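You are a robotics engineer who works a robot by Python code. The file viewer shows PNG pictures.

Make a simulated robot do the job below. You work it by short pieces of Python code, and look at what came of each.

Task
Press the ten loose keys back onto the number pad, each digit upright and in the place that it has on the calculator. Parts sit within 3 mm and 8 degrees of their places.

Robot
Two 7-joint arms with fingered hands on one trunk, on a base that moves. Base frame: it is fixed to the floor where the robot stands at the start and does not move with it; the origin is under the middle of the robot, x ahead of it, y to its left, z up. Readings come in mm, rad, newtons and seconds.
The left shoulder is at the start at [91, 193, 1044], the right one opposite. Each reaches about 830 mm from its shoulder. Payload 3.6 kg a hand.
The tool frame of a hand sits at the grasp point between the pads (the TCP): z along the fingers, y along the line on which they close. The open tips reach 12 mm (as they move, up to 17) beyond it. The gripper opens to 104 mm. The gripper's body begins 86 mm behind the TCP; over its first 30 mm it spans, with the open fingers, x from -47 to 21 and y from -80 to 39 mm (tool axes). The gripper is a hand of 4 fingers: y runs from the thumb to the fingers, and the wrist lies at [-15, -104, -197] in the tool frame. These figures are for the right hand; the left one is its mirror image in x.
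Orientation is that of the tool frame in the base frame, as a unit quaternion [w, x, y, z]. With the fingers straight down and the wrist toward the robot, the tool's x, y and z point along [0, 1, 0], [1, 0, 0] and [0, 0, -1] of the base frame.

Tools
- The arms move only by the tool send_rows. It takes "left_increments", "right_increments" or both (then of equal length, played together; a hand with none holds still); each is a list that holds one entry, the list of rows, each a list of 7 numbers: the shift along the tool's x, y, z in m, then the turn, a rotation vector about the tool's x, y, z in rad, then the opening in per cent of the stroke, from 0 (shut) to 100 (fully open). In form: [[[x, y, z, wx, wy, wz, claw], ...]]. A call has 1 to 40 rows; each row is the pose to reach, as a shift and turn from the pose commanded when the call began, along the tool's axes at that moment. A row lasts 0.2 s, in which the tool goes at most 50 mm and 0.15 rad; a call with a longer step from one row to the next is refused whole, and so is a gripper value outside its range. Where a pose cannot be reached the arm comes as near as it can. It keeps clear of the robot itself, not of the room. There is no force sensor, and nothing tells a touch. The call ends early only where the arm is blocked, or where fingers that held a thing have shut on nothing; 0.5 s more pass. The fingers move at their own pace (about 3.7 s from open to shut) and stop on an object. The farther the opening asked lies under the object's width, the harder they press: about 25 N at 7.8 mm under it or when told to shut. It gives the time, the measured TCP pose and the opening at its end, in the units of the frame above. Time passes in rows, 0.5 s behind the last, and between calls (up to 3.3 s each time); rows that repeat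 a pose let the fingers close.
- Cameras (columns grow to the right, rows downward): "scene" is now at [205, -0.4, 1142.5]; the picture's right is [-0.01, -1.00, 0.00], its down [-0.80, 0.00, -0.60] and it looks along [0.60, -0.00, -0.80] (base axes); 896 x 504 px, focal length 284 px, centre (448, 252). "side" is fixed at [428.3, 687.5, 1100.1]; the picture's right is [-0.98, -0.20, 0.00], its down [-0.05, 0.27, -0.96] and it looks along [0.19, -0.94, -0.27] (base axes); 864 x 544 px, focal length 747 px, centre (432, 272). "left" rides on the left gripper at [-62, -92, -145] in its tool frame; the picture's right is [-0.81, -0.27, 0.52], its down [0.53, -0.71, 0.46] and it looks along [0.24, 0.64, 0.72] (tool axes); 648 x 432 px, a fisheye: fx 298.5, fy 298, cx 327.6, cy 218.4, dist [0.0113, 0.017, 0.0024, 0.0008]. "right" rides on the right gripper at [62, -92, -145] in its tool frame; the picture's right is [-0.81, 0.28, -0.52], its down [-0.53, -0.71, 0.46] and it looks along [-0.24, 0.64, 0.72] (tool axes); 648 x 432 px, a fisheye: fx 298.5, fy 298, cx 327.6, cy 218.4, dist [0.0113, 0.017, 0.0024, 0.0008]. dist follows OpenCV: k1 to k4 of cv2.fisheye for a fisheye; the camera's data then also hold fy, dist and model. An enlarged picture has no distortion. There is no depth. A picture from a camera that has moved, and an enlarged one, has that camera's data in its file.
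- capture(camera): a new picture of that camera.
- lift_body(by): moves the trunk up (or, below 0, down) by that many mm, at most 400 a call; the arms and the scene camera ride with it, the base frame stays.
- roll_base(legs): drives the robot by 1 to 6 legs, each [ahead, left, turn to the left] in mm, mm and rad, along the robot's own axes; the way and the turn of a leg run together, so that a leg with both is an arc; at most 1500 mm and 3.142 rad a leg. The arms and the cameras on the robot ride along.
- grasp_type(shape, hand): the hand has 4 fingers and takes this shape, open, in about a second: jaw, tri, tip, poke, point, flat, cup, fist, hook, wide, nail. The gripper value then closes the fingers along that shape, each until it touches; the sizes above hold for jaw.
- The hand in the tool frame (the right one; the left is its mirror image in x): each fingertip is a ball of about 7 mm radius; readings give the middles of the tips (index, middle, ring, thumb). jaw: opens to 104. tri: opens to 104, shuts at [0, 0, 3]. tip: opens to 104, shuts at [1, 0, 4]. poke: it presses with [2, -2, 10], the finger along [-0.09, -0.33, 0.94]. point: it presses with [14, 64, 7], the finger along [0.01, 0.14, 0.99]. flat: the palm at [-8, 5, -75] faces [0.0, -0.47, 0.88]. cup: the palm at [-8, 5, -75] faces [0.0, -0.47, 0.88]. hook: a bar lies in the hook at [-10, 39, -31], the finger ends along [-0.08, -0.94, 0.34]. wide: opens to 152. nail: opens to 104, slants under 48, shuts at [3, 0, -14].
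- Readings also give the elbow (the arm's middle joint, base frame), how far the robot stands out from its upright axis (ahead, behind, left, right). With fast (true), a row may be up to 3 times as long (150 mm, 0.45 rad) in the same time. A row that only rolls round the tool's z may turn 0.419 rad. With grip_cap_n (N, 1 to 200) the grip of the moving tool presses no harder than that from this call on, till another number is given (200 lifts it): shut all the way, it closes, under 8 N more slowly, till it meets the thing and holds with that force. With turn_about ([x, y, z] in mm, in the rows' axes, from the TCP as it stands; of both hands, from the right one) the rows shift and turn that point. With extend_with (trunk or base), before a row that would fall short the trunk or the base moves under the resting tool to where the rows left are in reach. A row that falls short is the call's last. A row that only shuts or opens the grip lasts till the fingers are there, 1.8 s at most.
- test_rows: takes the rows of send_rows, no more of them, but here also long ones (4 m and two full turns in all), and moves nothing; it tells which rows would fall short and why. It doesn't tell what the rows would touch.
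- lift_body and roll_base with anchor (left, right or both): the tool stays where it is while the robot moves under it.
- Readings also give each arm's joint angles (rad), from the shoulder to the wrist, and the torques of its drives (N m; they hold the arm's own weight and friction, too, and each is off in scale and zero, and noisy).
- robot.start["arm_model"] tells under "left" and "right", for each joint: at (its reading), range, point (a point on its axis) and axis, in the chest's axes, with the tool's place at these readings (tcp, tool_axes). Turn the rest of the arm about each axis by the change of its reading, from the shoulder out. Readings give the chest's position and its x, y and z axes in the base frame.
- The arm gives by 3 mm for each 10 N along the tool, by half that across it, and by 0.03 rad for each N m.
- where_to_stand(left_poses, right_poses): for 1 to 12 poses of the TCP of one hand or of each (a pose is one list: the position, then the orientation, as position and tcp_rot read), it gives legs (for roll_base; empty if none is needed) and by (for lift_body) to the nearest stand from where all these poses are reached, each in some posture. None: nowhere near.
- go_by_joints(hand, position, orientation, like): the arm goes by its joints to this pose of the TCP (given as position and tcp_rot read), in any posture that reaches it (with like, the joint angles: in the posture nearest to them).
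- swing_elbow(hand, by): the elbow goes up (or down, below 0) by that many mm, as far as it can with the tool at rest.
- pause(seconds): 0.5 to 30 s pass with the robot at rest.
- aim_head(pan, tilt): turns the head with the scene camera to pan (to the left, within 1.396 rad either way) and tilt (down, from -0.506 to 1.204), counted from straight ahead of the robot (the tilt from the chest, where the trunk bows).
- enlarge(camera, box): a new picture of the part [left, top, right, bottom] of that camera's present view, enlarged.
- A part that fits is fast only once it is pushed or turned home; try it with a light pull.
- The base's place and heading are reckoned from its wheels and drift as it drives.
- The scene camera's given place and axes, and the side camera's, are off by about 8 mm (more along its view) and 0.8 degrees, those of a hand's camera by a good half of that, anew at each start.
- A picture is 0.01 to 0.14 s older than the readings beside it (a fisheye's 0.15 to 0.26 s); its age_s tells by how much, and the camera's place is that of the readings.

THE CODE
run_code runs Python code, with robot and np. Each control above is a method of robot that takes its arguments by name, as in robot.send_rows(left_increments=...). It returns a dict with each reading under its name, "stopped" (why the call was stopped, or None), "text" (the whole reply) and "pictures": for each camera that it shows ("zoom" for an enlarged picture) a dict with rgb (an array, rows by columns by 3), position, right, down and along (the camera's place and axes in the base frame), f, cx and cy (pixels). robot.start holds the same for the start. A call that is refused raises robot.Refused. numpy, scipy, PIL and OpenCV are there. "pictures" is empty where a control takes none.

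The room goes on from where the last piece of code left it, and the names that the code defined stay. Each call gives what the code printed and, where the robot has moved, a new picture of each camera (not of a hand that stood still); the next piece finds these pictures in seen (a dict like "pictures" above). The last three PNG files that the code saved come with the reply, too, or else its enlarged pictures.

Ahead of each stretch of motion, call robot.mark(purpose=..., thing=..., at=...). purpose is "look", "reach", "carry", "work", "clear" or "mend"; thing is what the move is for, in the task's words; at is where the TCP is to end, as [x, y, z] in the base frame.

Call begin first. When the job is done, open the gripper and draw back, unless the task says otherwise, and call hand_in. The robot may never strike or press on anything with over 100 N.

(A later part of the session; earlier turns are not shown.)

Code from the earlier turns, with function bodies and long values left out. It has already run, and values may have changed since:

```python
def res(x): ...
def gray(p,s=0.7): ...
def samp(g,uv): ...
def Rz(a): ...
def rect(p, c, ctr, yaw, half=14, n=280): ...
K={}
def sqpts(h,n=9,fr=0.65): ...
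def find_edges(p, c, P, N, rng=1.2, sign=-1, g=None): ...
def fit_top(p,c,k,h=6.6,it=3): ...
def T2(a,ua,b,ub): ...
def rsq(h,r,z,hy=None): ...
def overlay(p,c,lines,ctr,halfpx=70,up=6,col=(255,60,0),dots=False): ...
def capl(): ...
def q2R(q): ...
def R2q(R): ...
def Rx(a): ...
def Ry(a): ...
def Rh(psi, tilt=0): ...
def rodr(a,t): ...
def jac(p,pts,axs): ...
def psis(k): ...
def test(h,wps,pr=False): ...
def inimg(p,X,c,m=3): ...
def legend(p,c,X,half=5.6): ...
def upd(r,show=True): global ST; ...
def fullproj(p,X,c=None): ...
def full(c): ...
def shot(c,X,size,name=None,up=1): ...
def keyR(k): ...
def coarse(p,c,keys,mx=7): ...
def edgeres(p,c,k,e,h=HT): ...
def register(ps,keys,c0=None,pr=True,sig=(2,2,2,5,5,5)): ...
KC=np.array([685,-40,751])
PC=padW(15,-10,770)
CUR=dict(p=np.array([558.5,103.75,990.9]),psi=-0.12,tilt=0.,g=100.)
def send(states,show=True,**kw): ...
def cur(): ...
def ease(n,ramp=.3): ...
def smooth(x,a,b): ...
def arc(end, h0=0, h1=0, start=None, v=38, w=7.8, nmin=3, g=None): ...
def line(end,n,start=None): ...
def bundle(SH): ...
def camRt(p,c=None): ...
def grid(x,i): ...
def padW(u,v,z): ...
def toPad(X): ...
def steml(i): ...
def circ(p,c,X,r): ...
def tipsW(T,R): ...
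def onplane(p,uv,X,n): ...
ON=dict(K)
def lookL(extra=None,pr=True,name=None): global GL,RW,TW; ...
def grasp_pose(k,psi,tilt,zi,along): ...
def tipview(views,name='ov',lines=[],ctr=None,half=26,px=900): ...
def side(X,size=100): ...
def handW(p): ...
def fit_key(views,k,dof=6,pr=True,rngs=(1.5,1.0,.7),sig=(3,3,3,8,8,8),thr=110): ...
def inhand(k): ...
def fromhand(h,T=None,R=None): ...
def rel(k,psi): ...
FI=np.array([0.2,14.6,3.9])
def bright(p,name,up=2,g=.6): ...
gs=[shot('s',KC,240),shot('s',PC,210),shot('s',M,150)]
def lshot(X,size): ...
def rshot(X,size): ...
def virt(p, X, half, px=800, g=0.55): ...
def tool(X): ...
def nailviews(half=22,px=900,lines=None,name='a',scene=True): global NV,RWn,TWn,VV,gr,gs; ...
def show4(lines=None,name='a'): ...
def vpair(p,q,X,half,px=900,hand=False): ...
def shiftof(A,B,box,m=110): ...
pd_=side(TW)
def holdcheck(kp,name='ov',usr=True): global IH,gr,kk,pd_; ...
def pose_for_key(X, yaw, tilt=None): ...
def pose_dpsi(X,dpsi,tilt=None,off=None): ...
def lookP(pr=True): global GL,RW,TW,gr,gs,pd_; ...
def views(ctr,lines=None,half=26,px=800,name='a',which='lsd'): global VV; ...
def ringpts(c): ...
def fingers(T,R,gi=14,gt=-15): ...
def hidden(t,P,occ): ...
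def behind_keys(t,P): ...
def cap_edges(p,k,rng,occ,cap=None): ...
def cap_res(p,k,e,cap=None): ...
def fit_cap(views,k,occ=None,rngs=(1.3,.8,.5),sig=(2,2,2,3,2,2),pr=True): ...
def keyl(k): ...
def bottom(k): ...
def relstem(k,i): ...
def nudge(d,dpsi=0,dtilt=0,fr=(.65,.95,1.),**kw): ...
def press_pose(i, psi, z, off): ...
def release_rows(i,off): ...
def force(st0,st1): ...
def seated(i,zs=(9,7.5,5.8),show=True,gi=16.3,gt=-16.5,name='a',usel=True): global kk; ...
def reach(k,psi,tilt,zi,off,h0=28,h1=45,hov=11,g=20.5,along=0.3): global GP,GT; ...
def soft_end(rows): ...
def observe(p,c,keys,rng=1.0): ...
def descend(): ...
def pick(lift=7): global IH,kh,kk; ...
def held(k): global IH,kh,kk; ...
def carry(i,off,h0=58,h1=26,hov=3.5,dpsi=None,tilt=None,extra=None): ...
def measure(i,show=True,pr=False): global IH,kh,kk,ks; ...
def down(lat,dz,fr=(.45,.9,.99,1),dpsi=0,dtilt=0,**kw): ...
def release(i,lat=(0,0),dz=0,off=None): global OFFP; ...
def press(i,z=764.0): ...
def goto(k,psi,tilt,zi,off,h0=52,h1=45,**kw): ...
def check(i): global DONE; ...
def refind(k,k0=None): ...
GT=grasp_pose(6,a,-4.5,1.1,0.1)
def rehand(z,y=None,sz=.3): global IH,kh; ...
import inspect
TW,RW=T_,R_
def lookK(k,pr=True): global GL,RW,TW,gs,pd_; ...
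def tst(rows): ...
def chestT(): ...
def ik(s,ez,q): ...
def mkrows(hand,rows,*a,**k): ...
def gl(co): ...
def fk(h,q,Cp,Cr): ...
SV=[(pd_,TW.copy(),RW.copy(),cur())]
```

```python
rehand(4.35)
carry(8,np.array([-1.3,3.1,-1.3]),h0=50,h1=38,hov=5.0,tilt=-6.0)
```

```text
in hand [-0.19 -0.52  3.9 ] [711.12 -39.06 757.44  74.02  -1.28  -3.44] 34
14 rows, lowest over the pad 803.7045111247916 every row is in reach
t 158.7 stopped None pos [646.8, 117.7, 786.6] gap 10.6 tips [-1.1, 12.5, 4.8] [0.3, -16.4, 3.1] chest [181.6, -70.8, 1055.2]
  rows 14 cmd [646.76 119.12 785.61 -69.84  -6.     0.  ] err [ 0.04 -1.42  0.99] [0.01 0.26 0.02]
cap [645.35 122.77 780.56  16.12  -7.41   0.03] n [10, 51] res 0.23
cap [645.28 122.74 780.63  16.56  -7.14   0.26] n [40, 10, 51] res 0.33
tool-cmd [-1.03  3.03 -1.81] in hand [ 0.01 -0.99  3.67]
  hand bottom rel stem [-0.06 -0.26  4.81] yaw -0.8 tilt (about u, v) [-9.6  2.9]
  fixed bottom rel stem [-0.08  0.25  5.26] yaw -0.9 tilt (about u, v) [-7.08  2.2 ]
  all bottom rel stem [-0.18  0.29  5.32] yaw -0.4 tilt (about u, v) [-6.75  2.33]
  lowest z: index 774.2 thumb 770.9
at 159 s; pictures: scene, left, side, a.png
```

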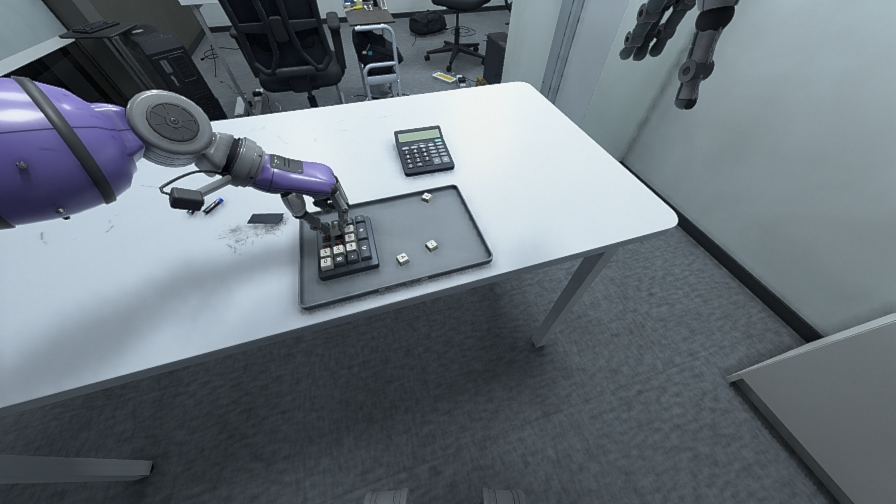

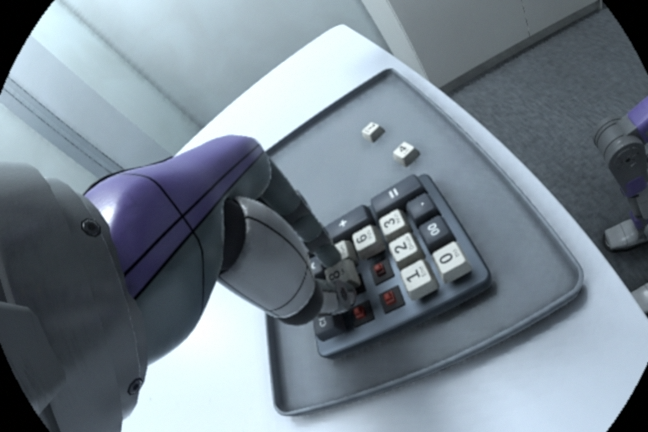

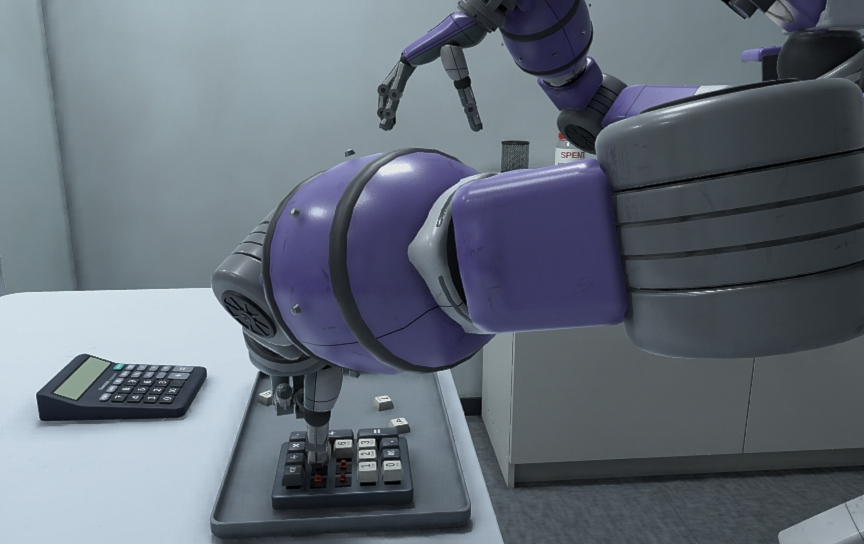

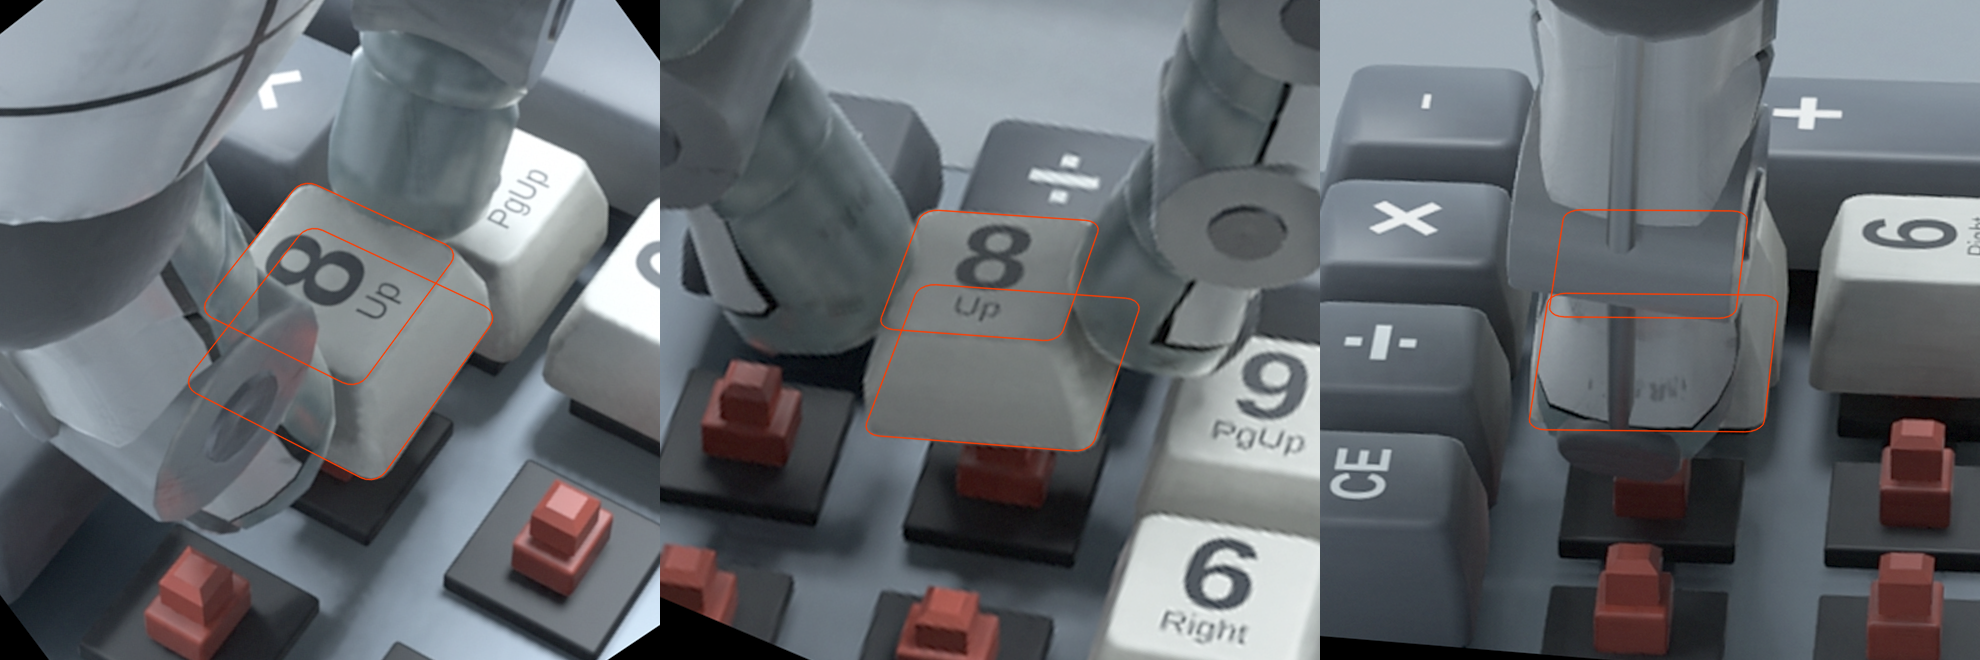

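```python
down([0.0,-0.45],3.0,dtilt=1.3,dpsi=0.5); measure(8)
```

```text
t 159.6 stopped None pos [646.3, 116.9, 783.1] gap 10.8 tips [-1.1, 12.5, 4.8] [0.3, -16.4, 3.1] chest [181.6, -70.9, 1055.2]
  rows 4 cmd [646.99 118.4  782.63 -69.34  -4.7    0.  ] err [-0.69 -1.5   0.47] [ 0.17 -0.05 -0.13]
cap [645.5  122.59 777.43  16.9   -5.92   0.42] n [13, 56] res 0.31
cap [645.6  122.57 777.41  17.52  -5.76   0.82] n [41, 13, 55] res 0.36
tool-cmd [-1.26  3.74 -1.24] in hand [ 0.01 -0.99  3.68]
  hand bottom rel stem [-0.03  0.08  2.37] yaw -0.5 tilt (about u, v) [-8.07  2.71]
  fixed bottom rel stem [0.02 0.28 2.1 ] yaw -0.1 tilt (about u, v) [-5.54  2.13]
  all bottom rel stem [0.06 0.29 2.08] yaw 0.5 tilt (about u, v) [-5.27  2.46]
  lowest z: index 771.4 thumb 768.9
at 160 s; pictures: scene, left, side, a.png
```

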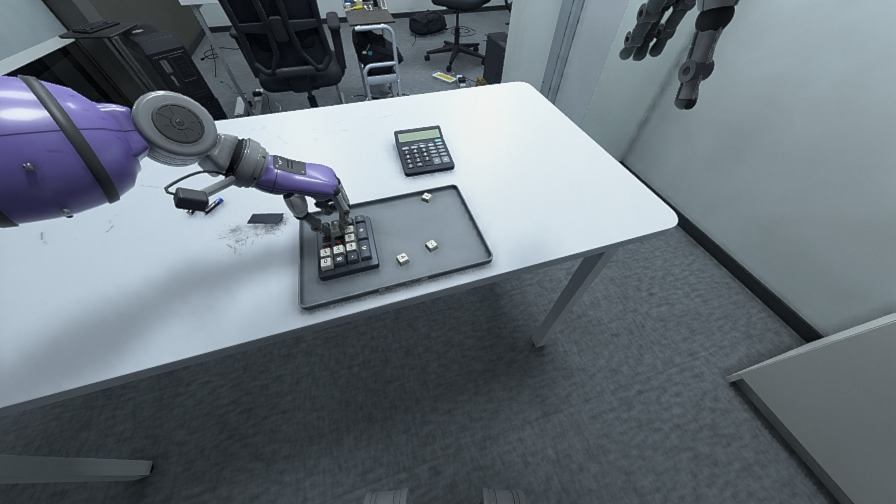

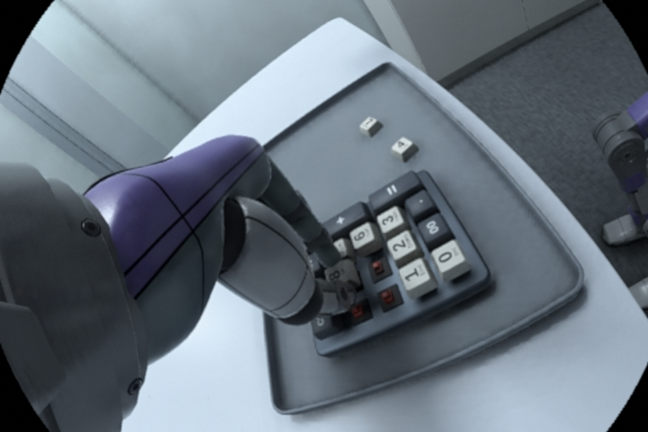

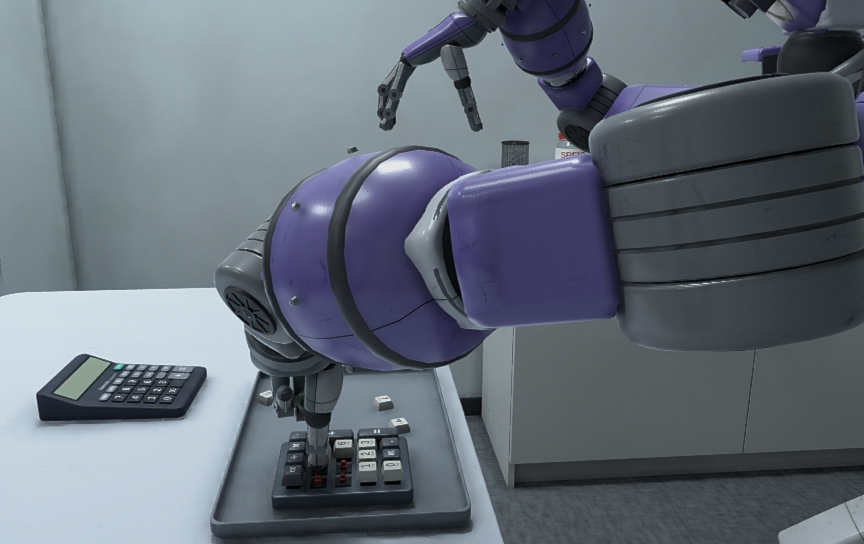

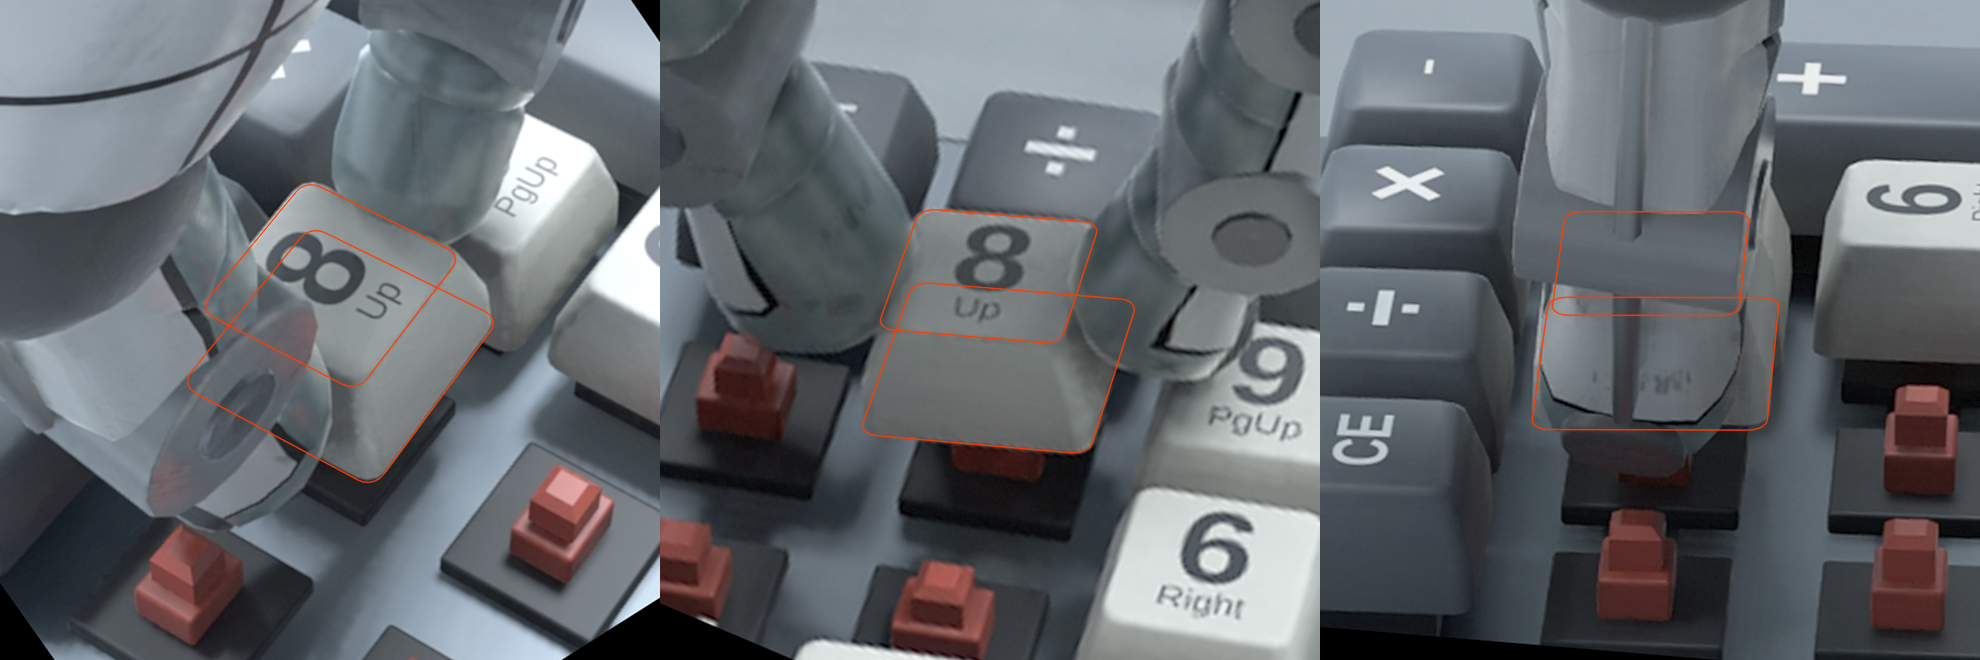

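```python
release(8,(-0.1,-0.45),0.5)
```

```text
t 162.7 stopped None pos [640.3, 131.9, 793.3] gap 17.1 tips [0.1, 16.8, 3.9] [0.3, -16.3, 2.6] chest [181.4, -71.3, 1054.3]
  rows 11 cmd [640.76 132.28 792.62 -69.34   8.    17.5 ] err [-0.46 -0.38  0.68] [ 0.24  0.22 -0.08]
key 8 score 104 bottom rel stem [-0.   -0.12 -2.6 ] top z 772.78 yaw 0.3 tilt [0.56 0.23] tool-cmd [-0.65  3.35 -0.69]
at 163 s; pictures: scene, left, side, a.png
```

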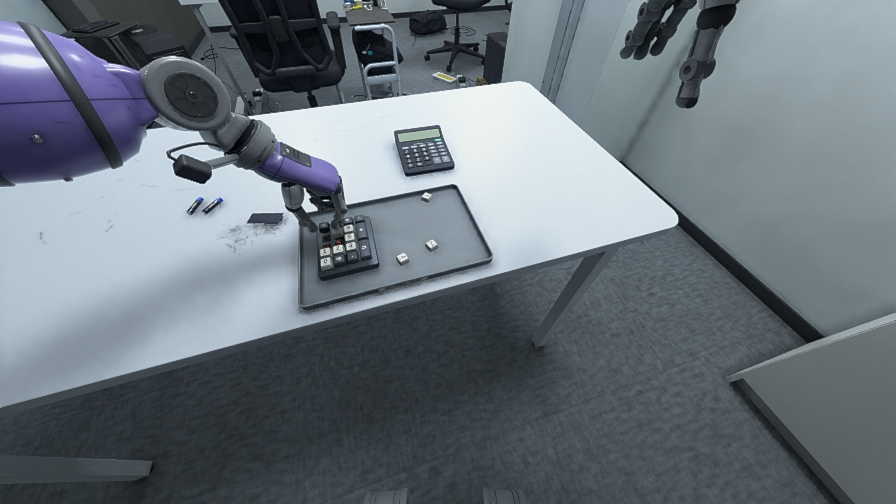

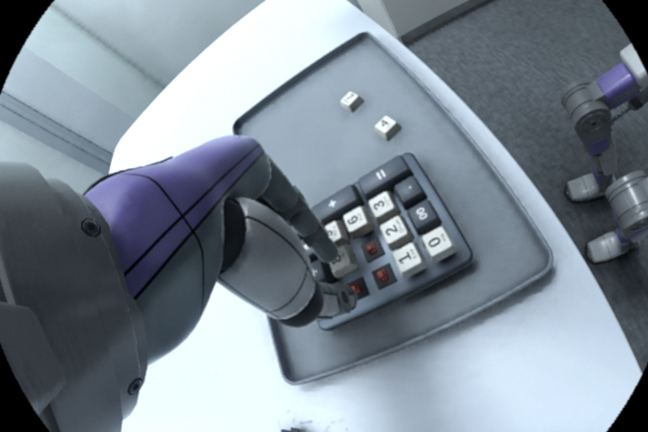

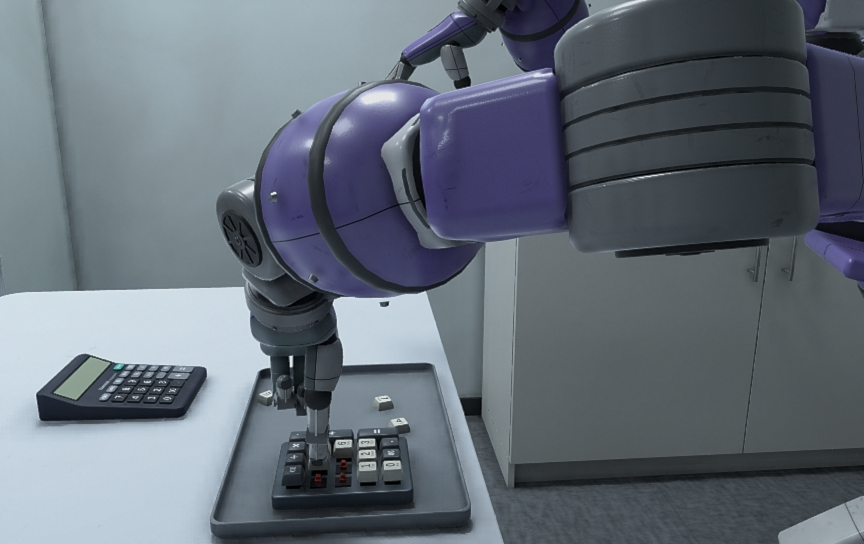

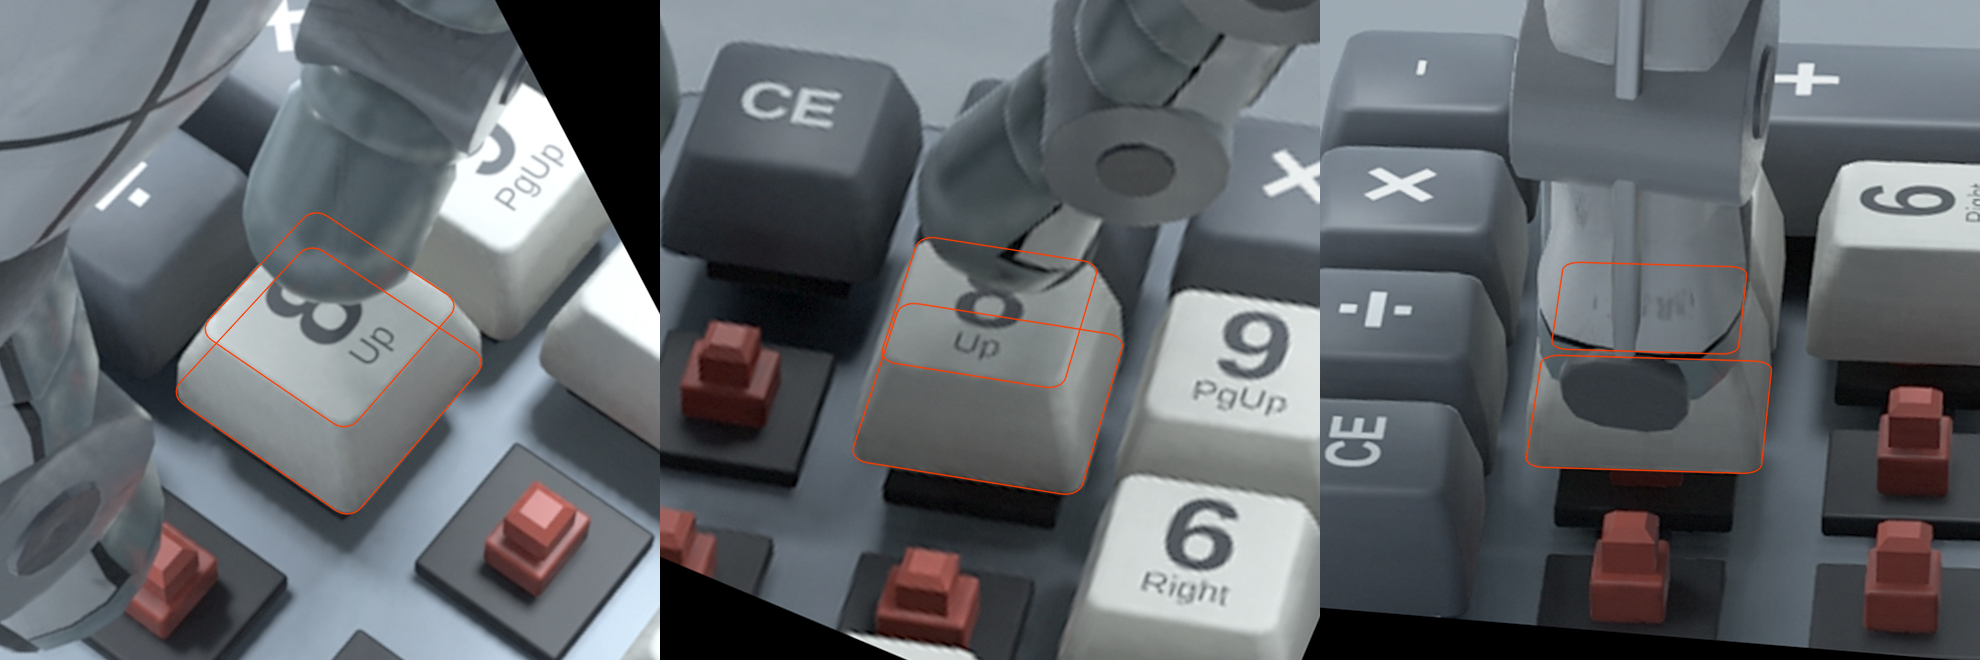

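```python
print(press(8))
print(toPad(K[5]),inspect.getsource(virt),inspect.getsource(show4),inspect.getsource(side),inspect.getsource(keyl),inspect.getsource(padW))
q5=shot('s',K[5][:3],110);q5['c']=gs[0]['c'];d5=side(K[5][:3],120)
u5,v5=toPad(K[5])[:2]
def wl(u,z): return np.array([padW(u,v,z) for v in np.linspace(v5-45,v5+45,10)])
VV={'s':virt(q5,K[5][:3],45,900,g=.7),'d':virt(d5,K[5][:3],45,900,g=.7)};show4(keyl(K[5]),'a')
```

```text
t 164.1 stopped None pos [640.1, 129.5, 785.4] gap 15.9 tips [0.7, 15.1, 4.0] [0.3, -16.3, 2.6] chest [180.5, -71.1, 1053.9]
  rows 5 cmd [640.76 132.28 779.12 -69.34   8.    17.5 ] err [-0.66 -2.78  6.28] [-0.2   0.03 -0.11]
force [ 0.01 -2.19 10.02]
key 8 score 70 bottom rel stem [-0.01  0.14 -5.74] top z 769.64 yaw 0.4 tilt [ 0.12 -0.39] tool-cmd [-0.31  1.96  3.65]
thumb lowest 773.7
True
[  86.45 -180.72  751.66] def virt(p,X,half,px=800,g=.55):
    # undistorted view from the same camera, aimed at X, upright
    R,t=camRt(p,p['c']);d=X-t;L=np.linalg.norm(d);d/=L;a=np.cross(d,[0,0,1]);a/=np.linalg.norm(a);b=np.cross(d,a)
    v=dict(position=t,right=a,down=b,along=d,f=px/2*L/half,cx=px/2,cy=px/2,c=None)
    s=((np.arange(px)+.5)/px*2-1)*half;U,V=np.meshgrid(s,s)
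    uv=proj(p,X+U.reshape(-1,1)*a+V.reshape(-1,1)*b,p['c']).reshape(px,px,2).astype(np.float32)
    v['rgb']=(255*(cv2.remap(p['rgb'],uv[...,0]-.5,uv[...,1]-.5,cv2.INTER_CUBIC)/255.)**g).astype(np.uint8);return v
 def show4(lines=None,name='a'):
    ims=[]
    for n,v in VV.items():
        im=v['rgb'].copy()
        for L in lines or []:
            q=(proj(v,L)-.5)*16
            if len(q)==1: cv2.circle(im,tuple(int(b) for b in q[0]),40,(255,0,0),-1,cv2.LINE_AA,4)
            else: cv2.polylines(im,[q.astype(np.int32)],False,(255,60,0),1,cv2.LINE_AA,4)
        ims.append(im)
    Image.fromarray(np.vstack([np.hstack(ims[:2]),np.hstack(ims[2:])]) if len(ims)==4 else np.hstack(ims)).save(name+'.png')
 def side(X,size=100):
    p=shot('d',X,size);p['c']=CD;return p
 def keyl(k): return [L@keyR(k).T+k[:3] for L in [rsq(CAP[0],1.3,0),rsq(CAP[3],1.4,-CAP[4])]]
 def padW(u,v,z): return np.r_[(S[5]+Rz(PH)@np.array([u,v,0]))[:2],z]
at 164 s; pictures: scene, left, side, p.png, a.png
```

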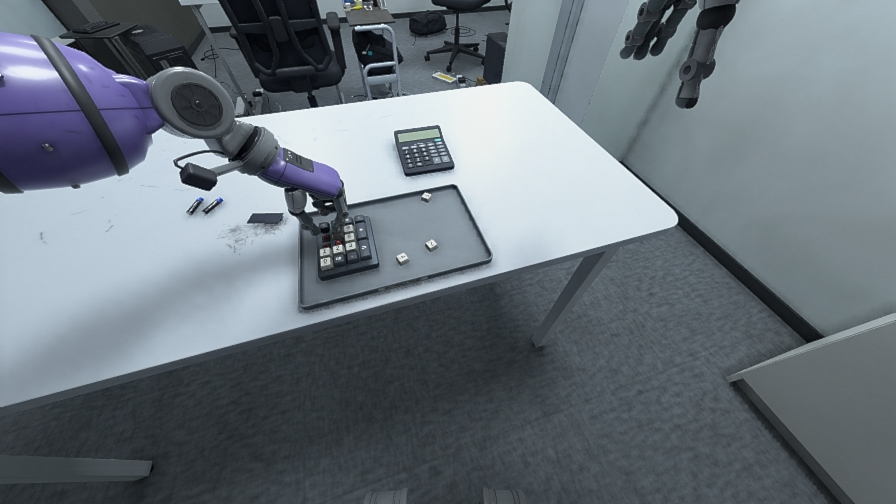

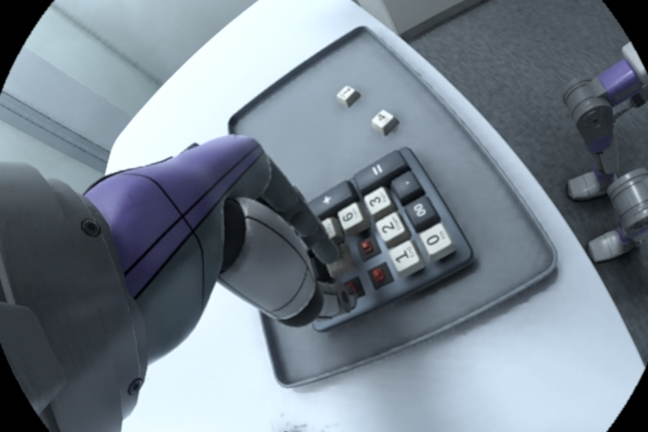

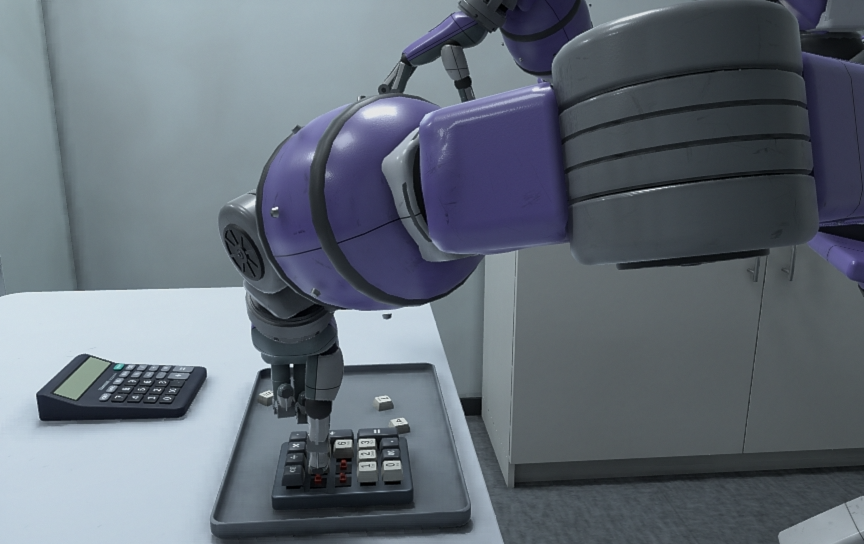

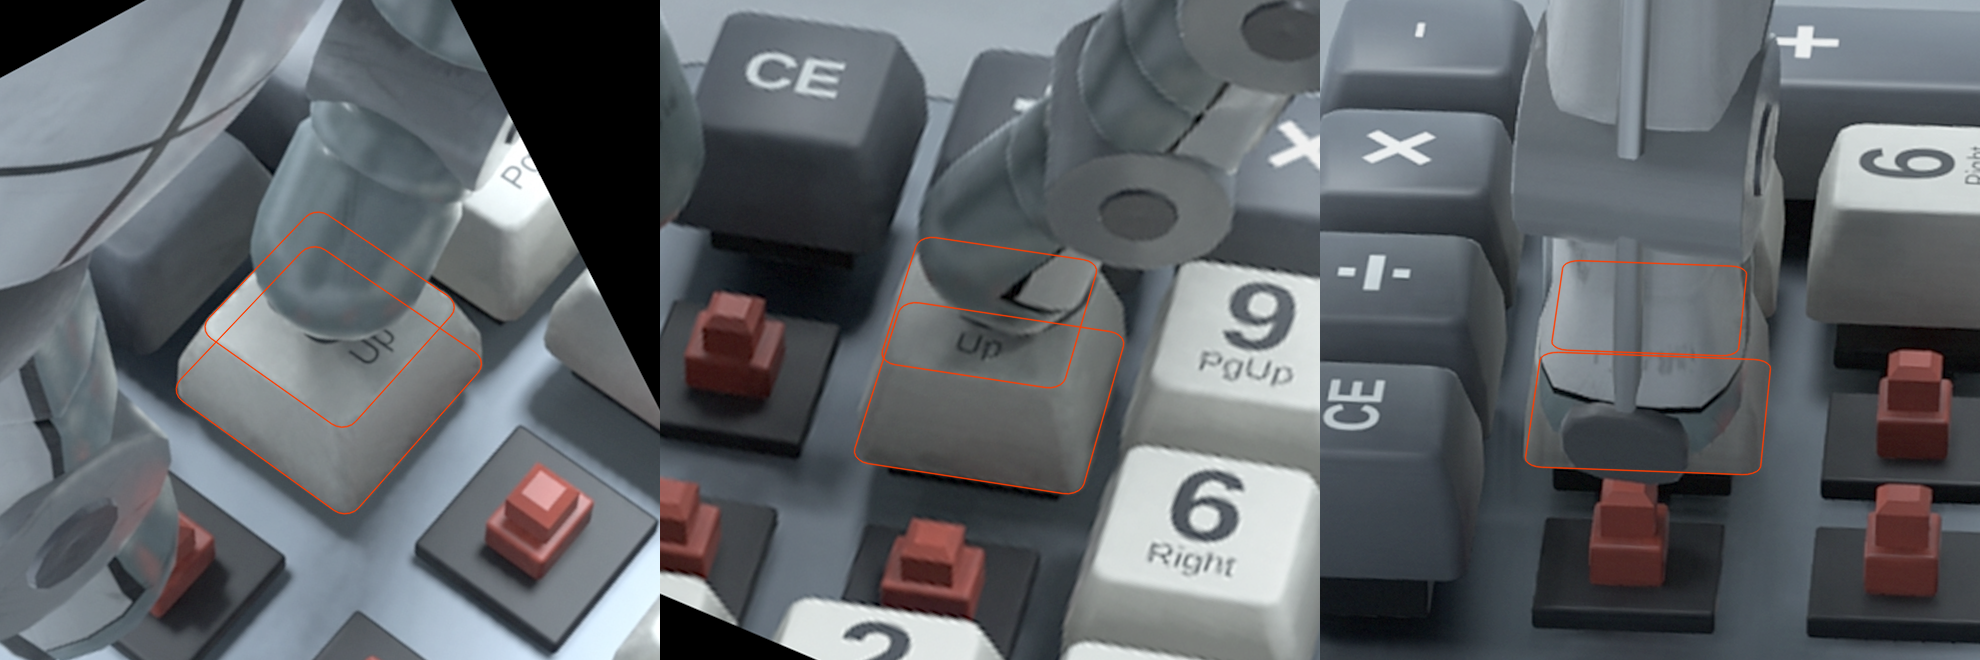

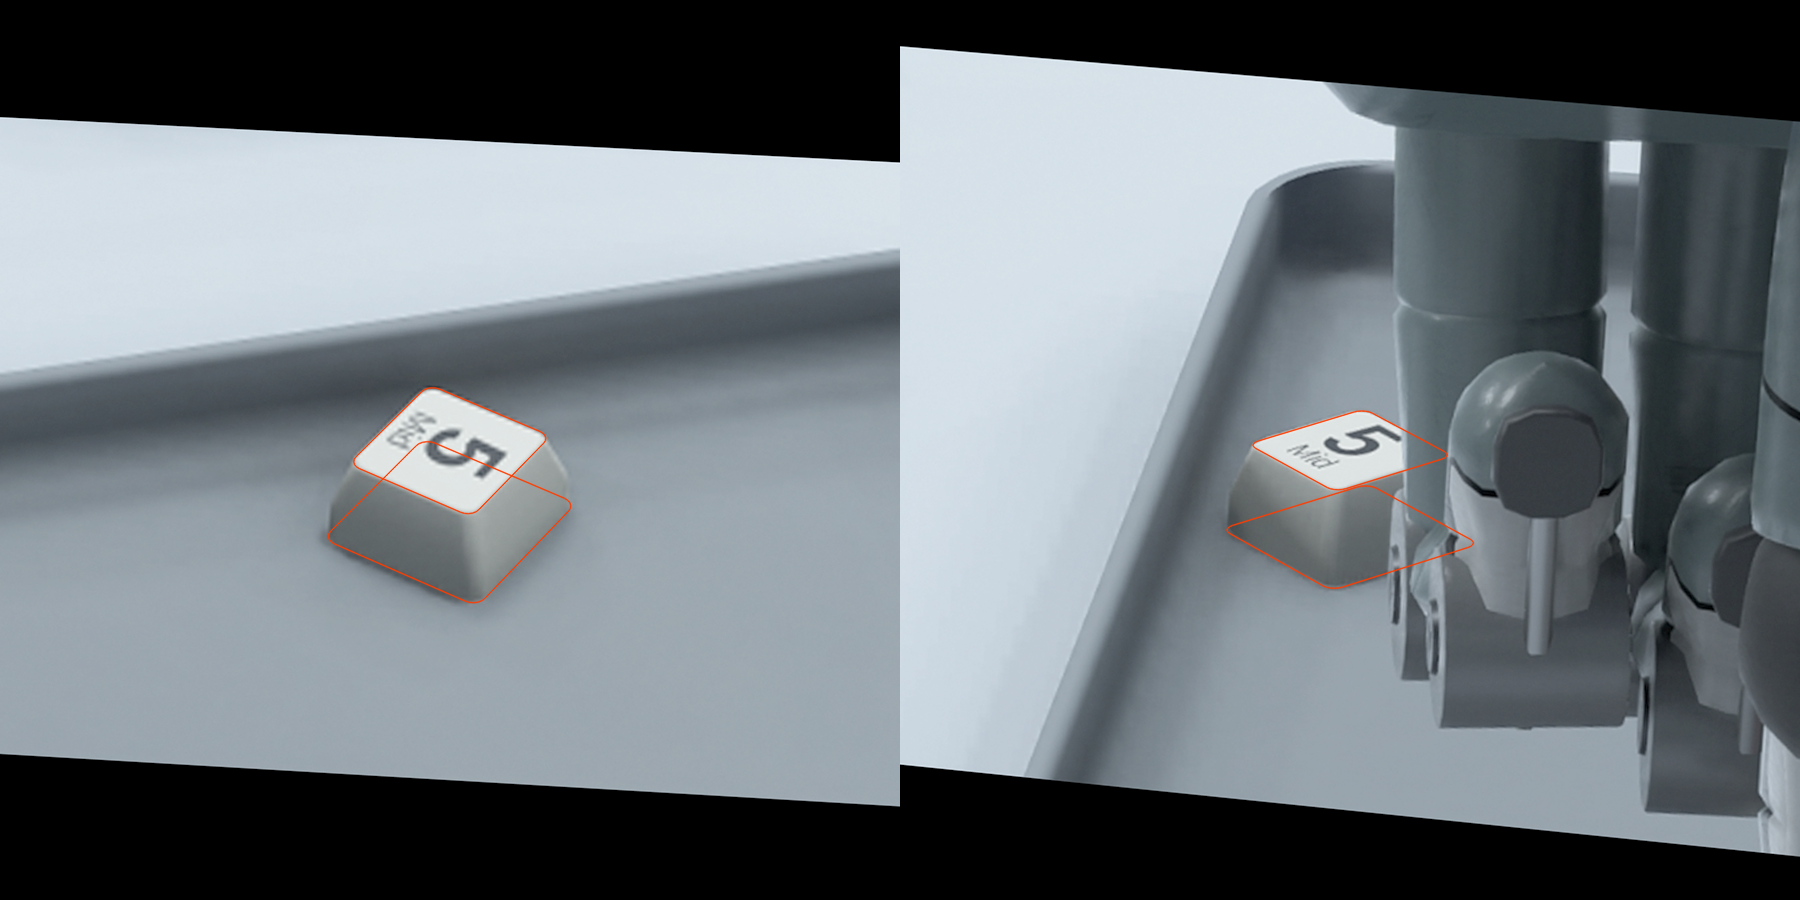

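```python
show4(keyl(K[5])+[wl(103.7,742.2)[:5],wl(103.7,752)[:5],wl(107,753)[:5]],'a')
```

```text
at 164 s; pictures: a.png
```

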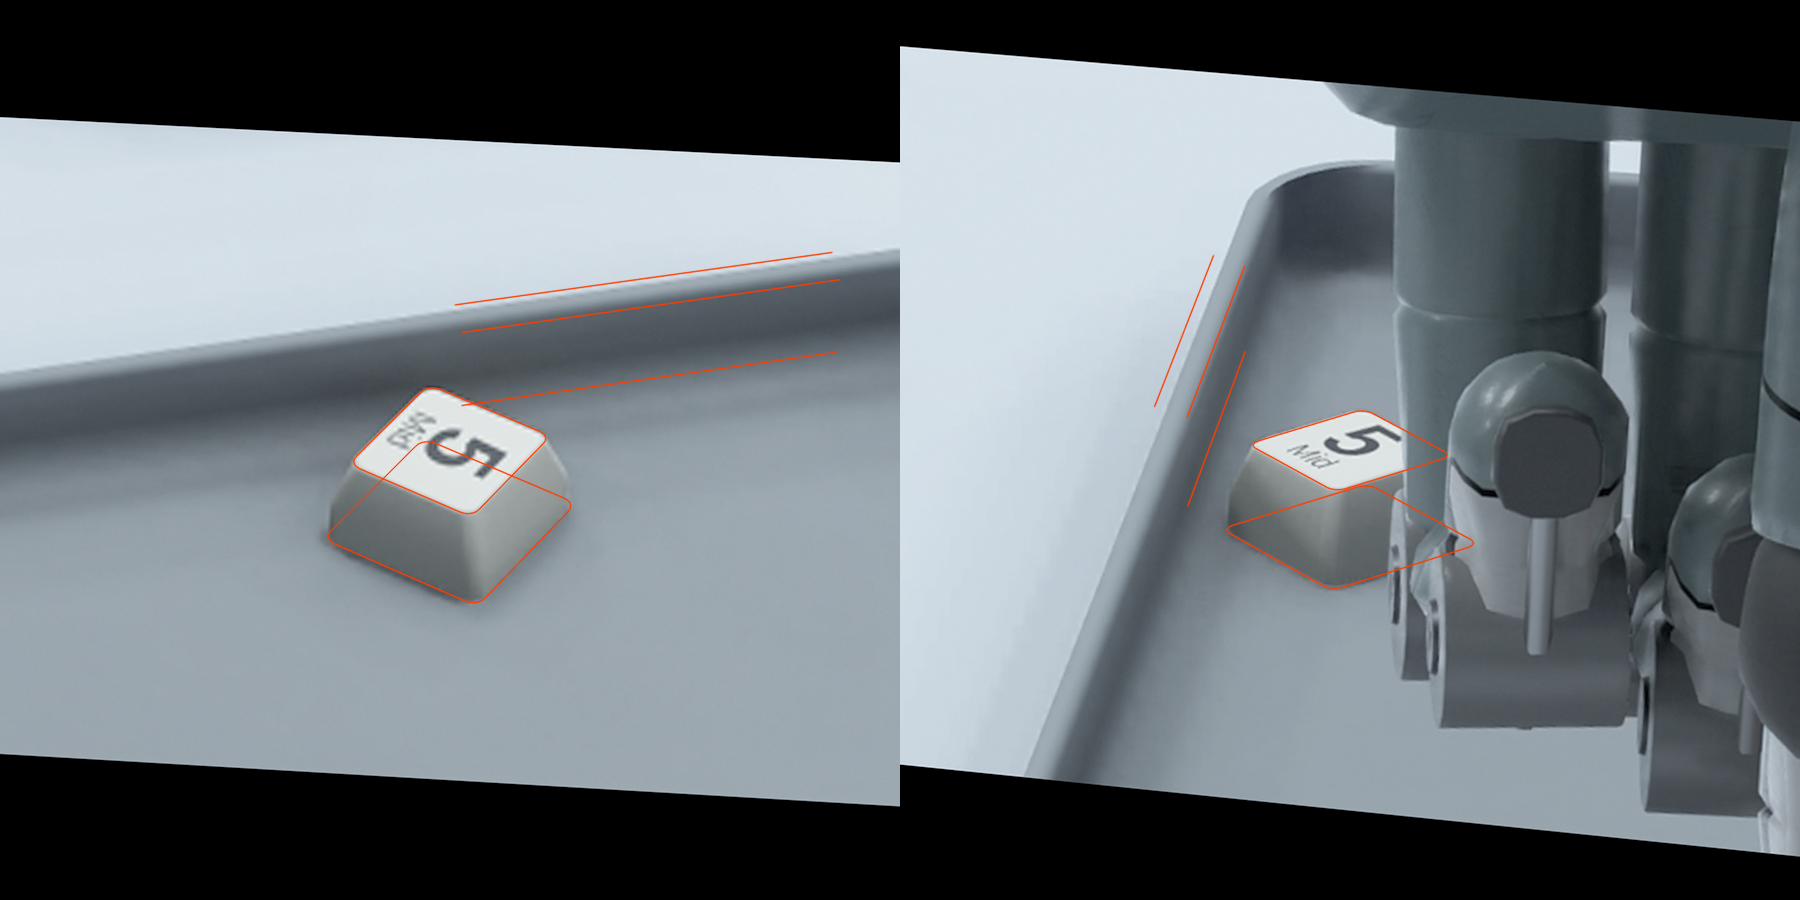

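```python
def backp(v,uv,T,R,x):
    d=v['along']+v['right']*(uv[0]-v['cx'])/v['f']+v['down']*(uv[1]-v['cy'])/v['f']
    o=R.T@(v['position']-T);d=R.T@d;return o+d*(x-o[0])/d[0]
v_=virt(SV[1][0],K[8][:3]-[0,0,3],34,660)
HUB=[backp(v_,(89,115),SV[1][1],SV[1][2],8.0),backp(v_,(497,201),SV[1][1],SV[1][2],9.0)];print(HUB)
def hubs(): return [(TW+RW@h)[None] for h in HUB]
goto(5,psis(5)[0],0.2,0.3,np.array([-1.6,1.9,-1.6]),h0=55,h1=42,along=-5.1)
check(8);register(GL,ON)
views(K[5][:3]+[0,0,5],keyl(K[5])+hubs(),px=660,half=38)
```

```text
[array([  8.  ,  25.37, -12.03]), array([  9.  , -25.16, -18.05])]
12 rows, lowest over the pad 803.8628895192481 every row is in reach
t 166.7 stopped None pos [757.8, -32.8, 767.4] gap 18.1 tips [-0.1, 17.5, 3.8] [0.0, -18.2, 3.0] chest [181.5, -72.2, 1056.3]
  rows 12 cmd [757.93 -31.9  768.52 -28.36   0.2   20.5 ] err [-0.13 -0.9  -1.12] [ 0.02  0.3  -0.04]
tool minus cmd [-0.84  1.67 -2.6 ] rot [-0.14  0.44 -0.01]
closed tips rel key [10.25  0.33 10.22] [-18.94  -0.05  11.39]
cap [645.63 121.33 771.53  16.95  -0.21   0.07] n [87, 98] res 0.36
key 8 rests at [ 0.11 -0.07 -3.85] top z 771.53 yaw -0.0
l reg [-6.24  2.95  3.87 -8.96  4.57  6.79] bias 0.18 rms 0.24 [([], [5, 7]), ([], [5]), ([], [7])]
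at 167 s; pictures: scene, left, side, a.png
```

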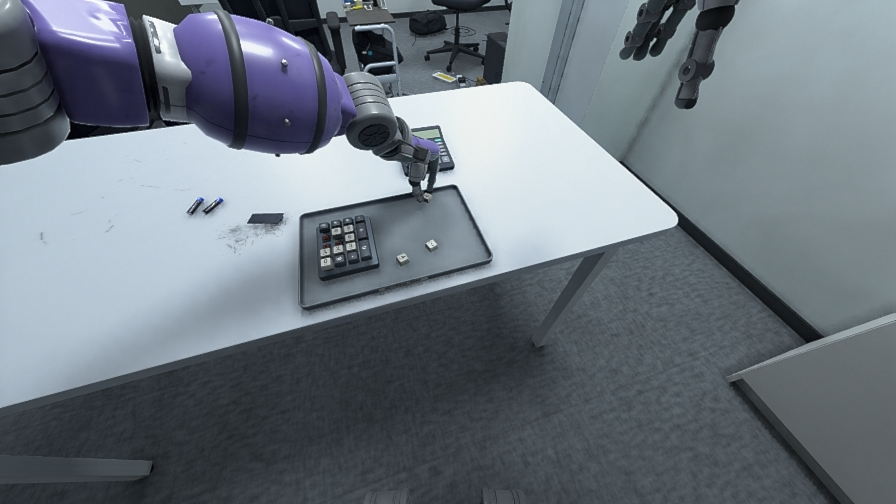

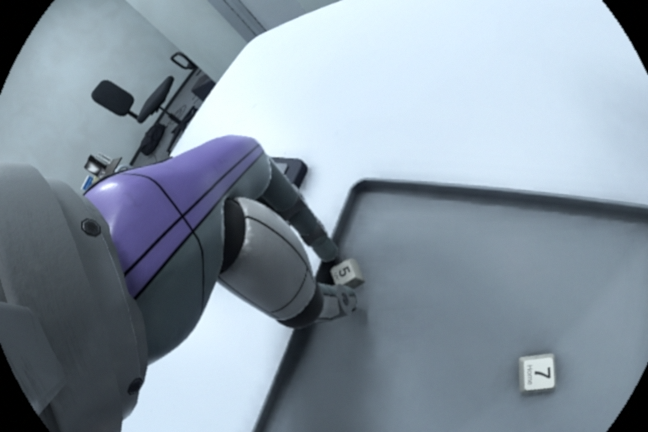

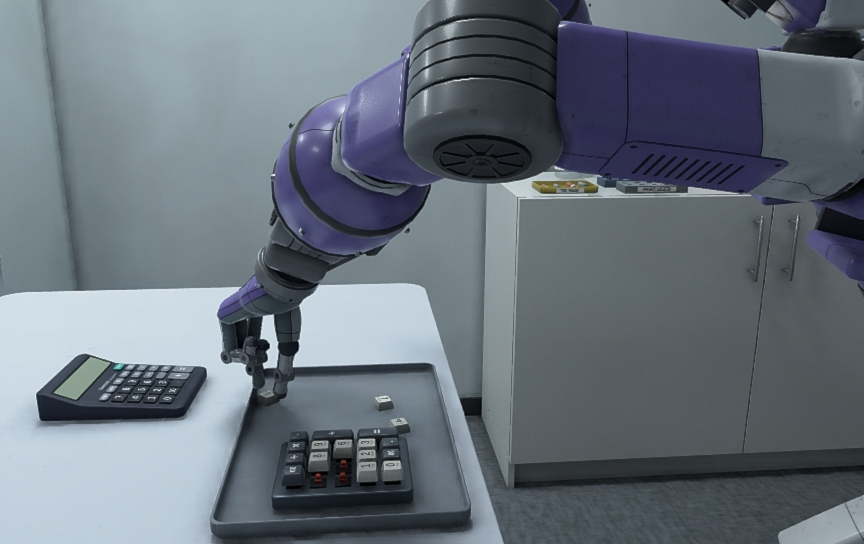

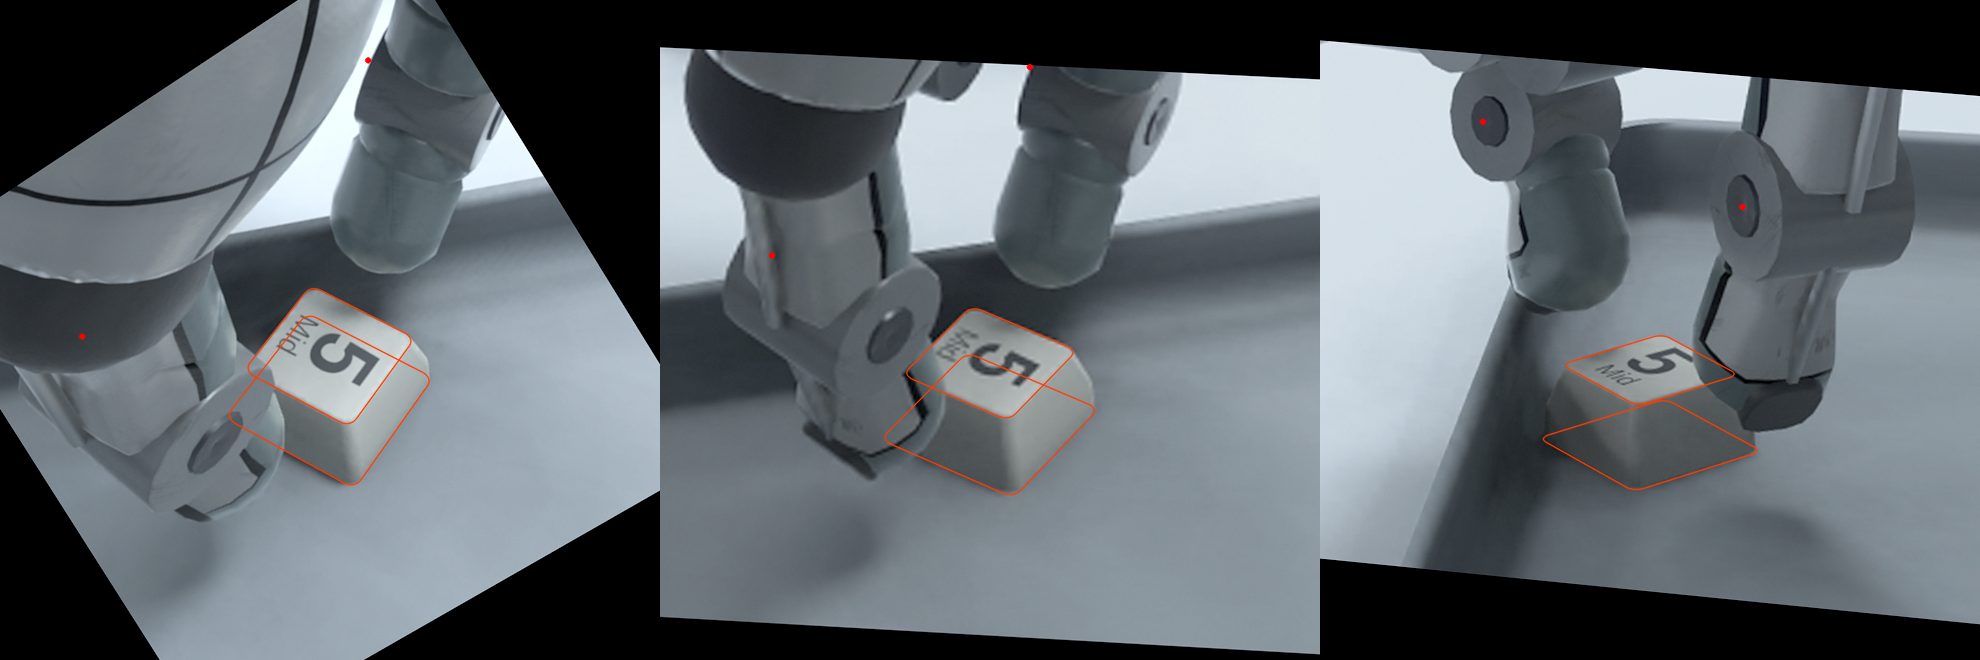

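```python
ps=CUR['psi'];i0=(TW+RW@FI-K[5][:3])@Rz(ps)+[3,0,0]
way=[(12.7,7.4),(11.9,5.4),(9.5,4.4),(6.3,3.4),(3.4,2.7),(2.2,2.5),(3.6,2.3),(5.8,1.1),(6.35,.62),(6.4,.55)]
rows=[cur()+np.r_[Rz(ps)@np.array([a-i0[0],-.25,z-i0[2]]),0,0,0] for a,z in way]
k5=K[5].copy();k5[:3]+=Rz(ps)@np.array([-11.4,0,0])
robot.mark(purpose='reach',thing='key 5',at=[float(v) for v in k5[:3]+[0,0,4.2]])
send(rows);ON.pop(5);K5old=K[5].copy();K[5]=k5
gs=[shot('s',PC,210),shot('s',KC,240),shot('s',k5[:3],120)];register(gs,ON,pr=False);pd_=side(k5[:3]+[0,0,5],110)
TW=CUR['p']+np.array([-1,1.7,-2.5]);occ=fingers(TW,RW,17.6,-18.2);best=None
for da in(-2.5,-1.2,0,1.2,2.5):
    for dl in(-1.2,0,1.2):
        for dh in(-7,0,7):
            x=fit_cap([pd_,gs[2]],k5+np.r_[Rz(ps)@np.array([da,dl,0]),dh],occ,pr=False,sig=(2,2,.05,6,.05,.05))
            sc=sum((np.abs(cap_res(p,x,e))<.6).sum() for p in [pd_,gs[2]] for e in [cap_edges(p,x,.6,occ)] if len(e[0]))
            if best is None or sc>best[0]: best=(sc,x)
print(best,best[1][:4]-k5);K[5]=np.r_[best[1][:2],751.66,best[1][3]];ON[5]=K[5]
lookK(5);rel(K[5],ps)
views(K[5][:3]+[0,0,2],keyl(K[5])+hubs(),px=660,half=38)
```

```text
t 168.8 stopped None pos [749.6, -30.4, 758.5] gap 18.1 tips [-0.1, 17.5, 3.8] [0.0, -18.2, 3.0] chest [181.4, -72.3, 1056.5]
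  rows 10 cmd [751.78 -28.86 758.85 -28.36   0.2   20.5 ] err [-2.18 -1.54 -0.35] [ 0.02  0.3  -0.04]
(np.int64(49), array([ 750.98,  -26.87,  751.63, -118.56,   -0.02,    0.  ])) [ 0.21  0.13 -0.04 -0.2 ]
l reg [-5.78  3.01  3.63 -9.91  2.72  7.32] bias 0.15 rms 0.28 [([], [7, 5]), ([], [5]), ([], [7])]
tool minus cmd [-2.19  1.4  -2.02] rot [-0.02  0.5  -0.09]
s reg [-2.76 -1.16 -4.93  9.85  7.89 -3.27] bias 0.29 rms 0.36 [(['CE', 'div', 'x', '-', '+', '=', '00', '.'], [1, 0, 6, 3, 2, 9, 8]), ([], [7, 4]), ([], [])]
closed tips rel key [13.61 -1.03  1.11] [-15.57  -1.38   2.33]
at 169 s; pictures: scene, left, side, a.png
```

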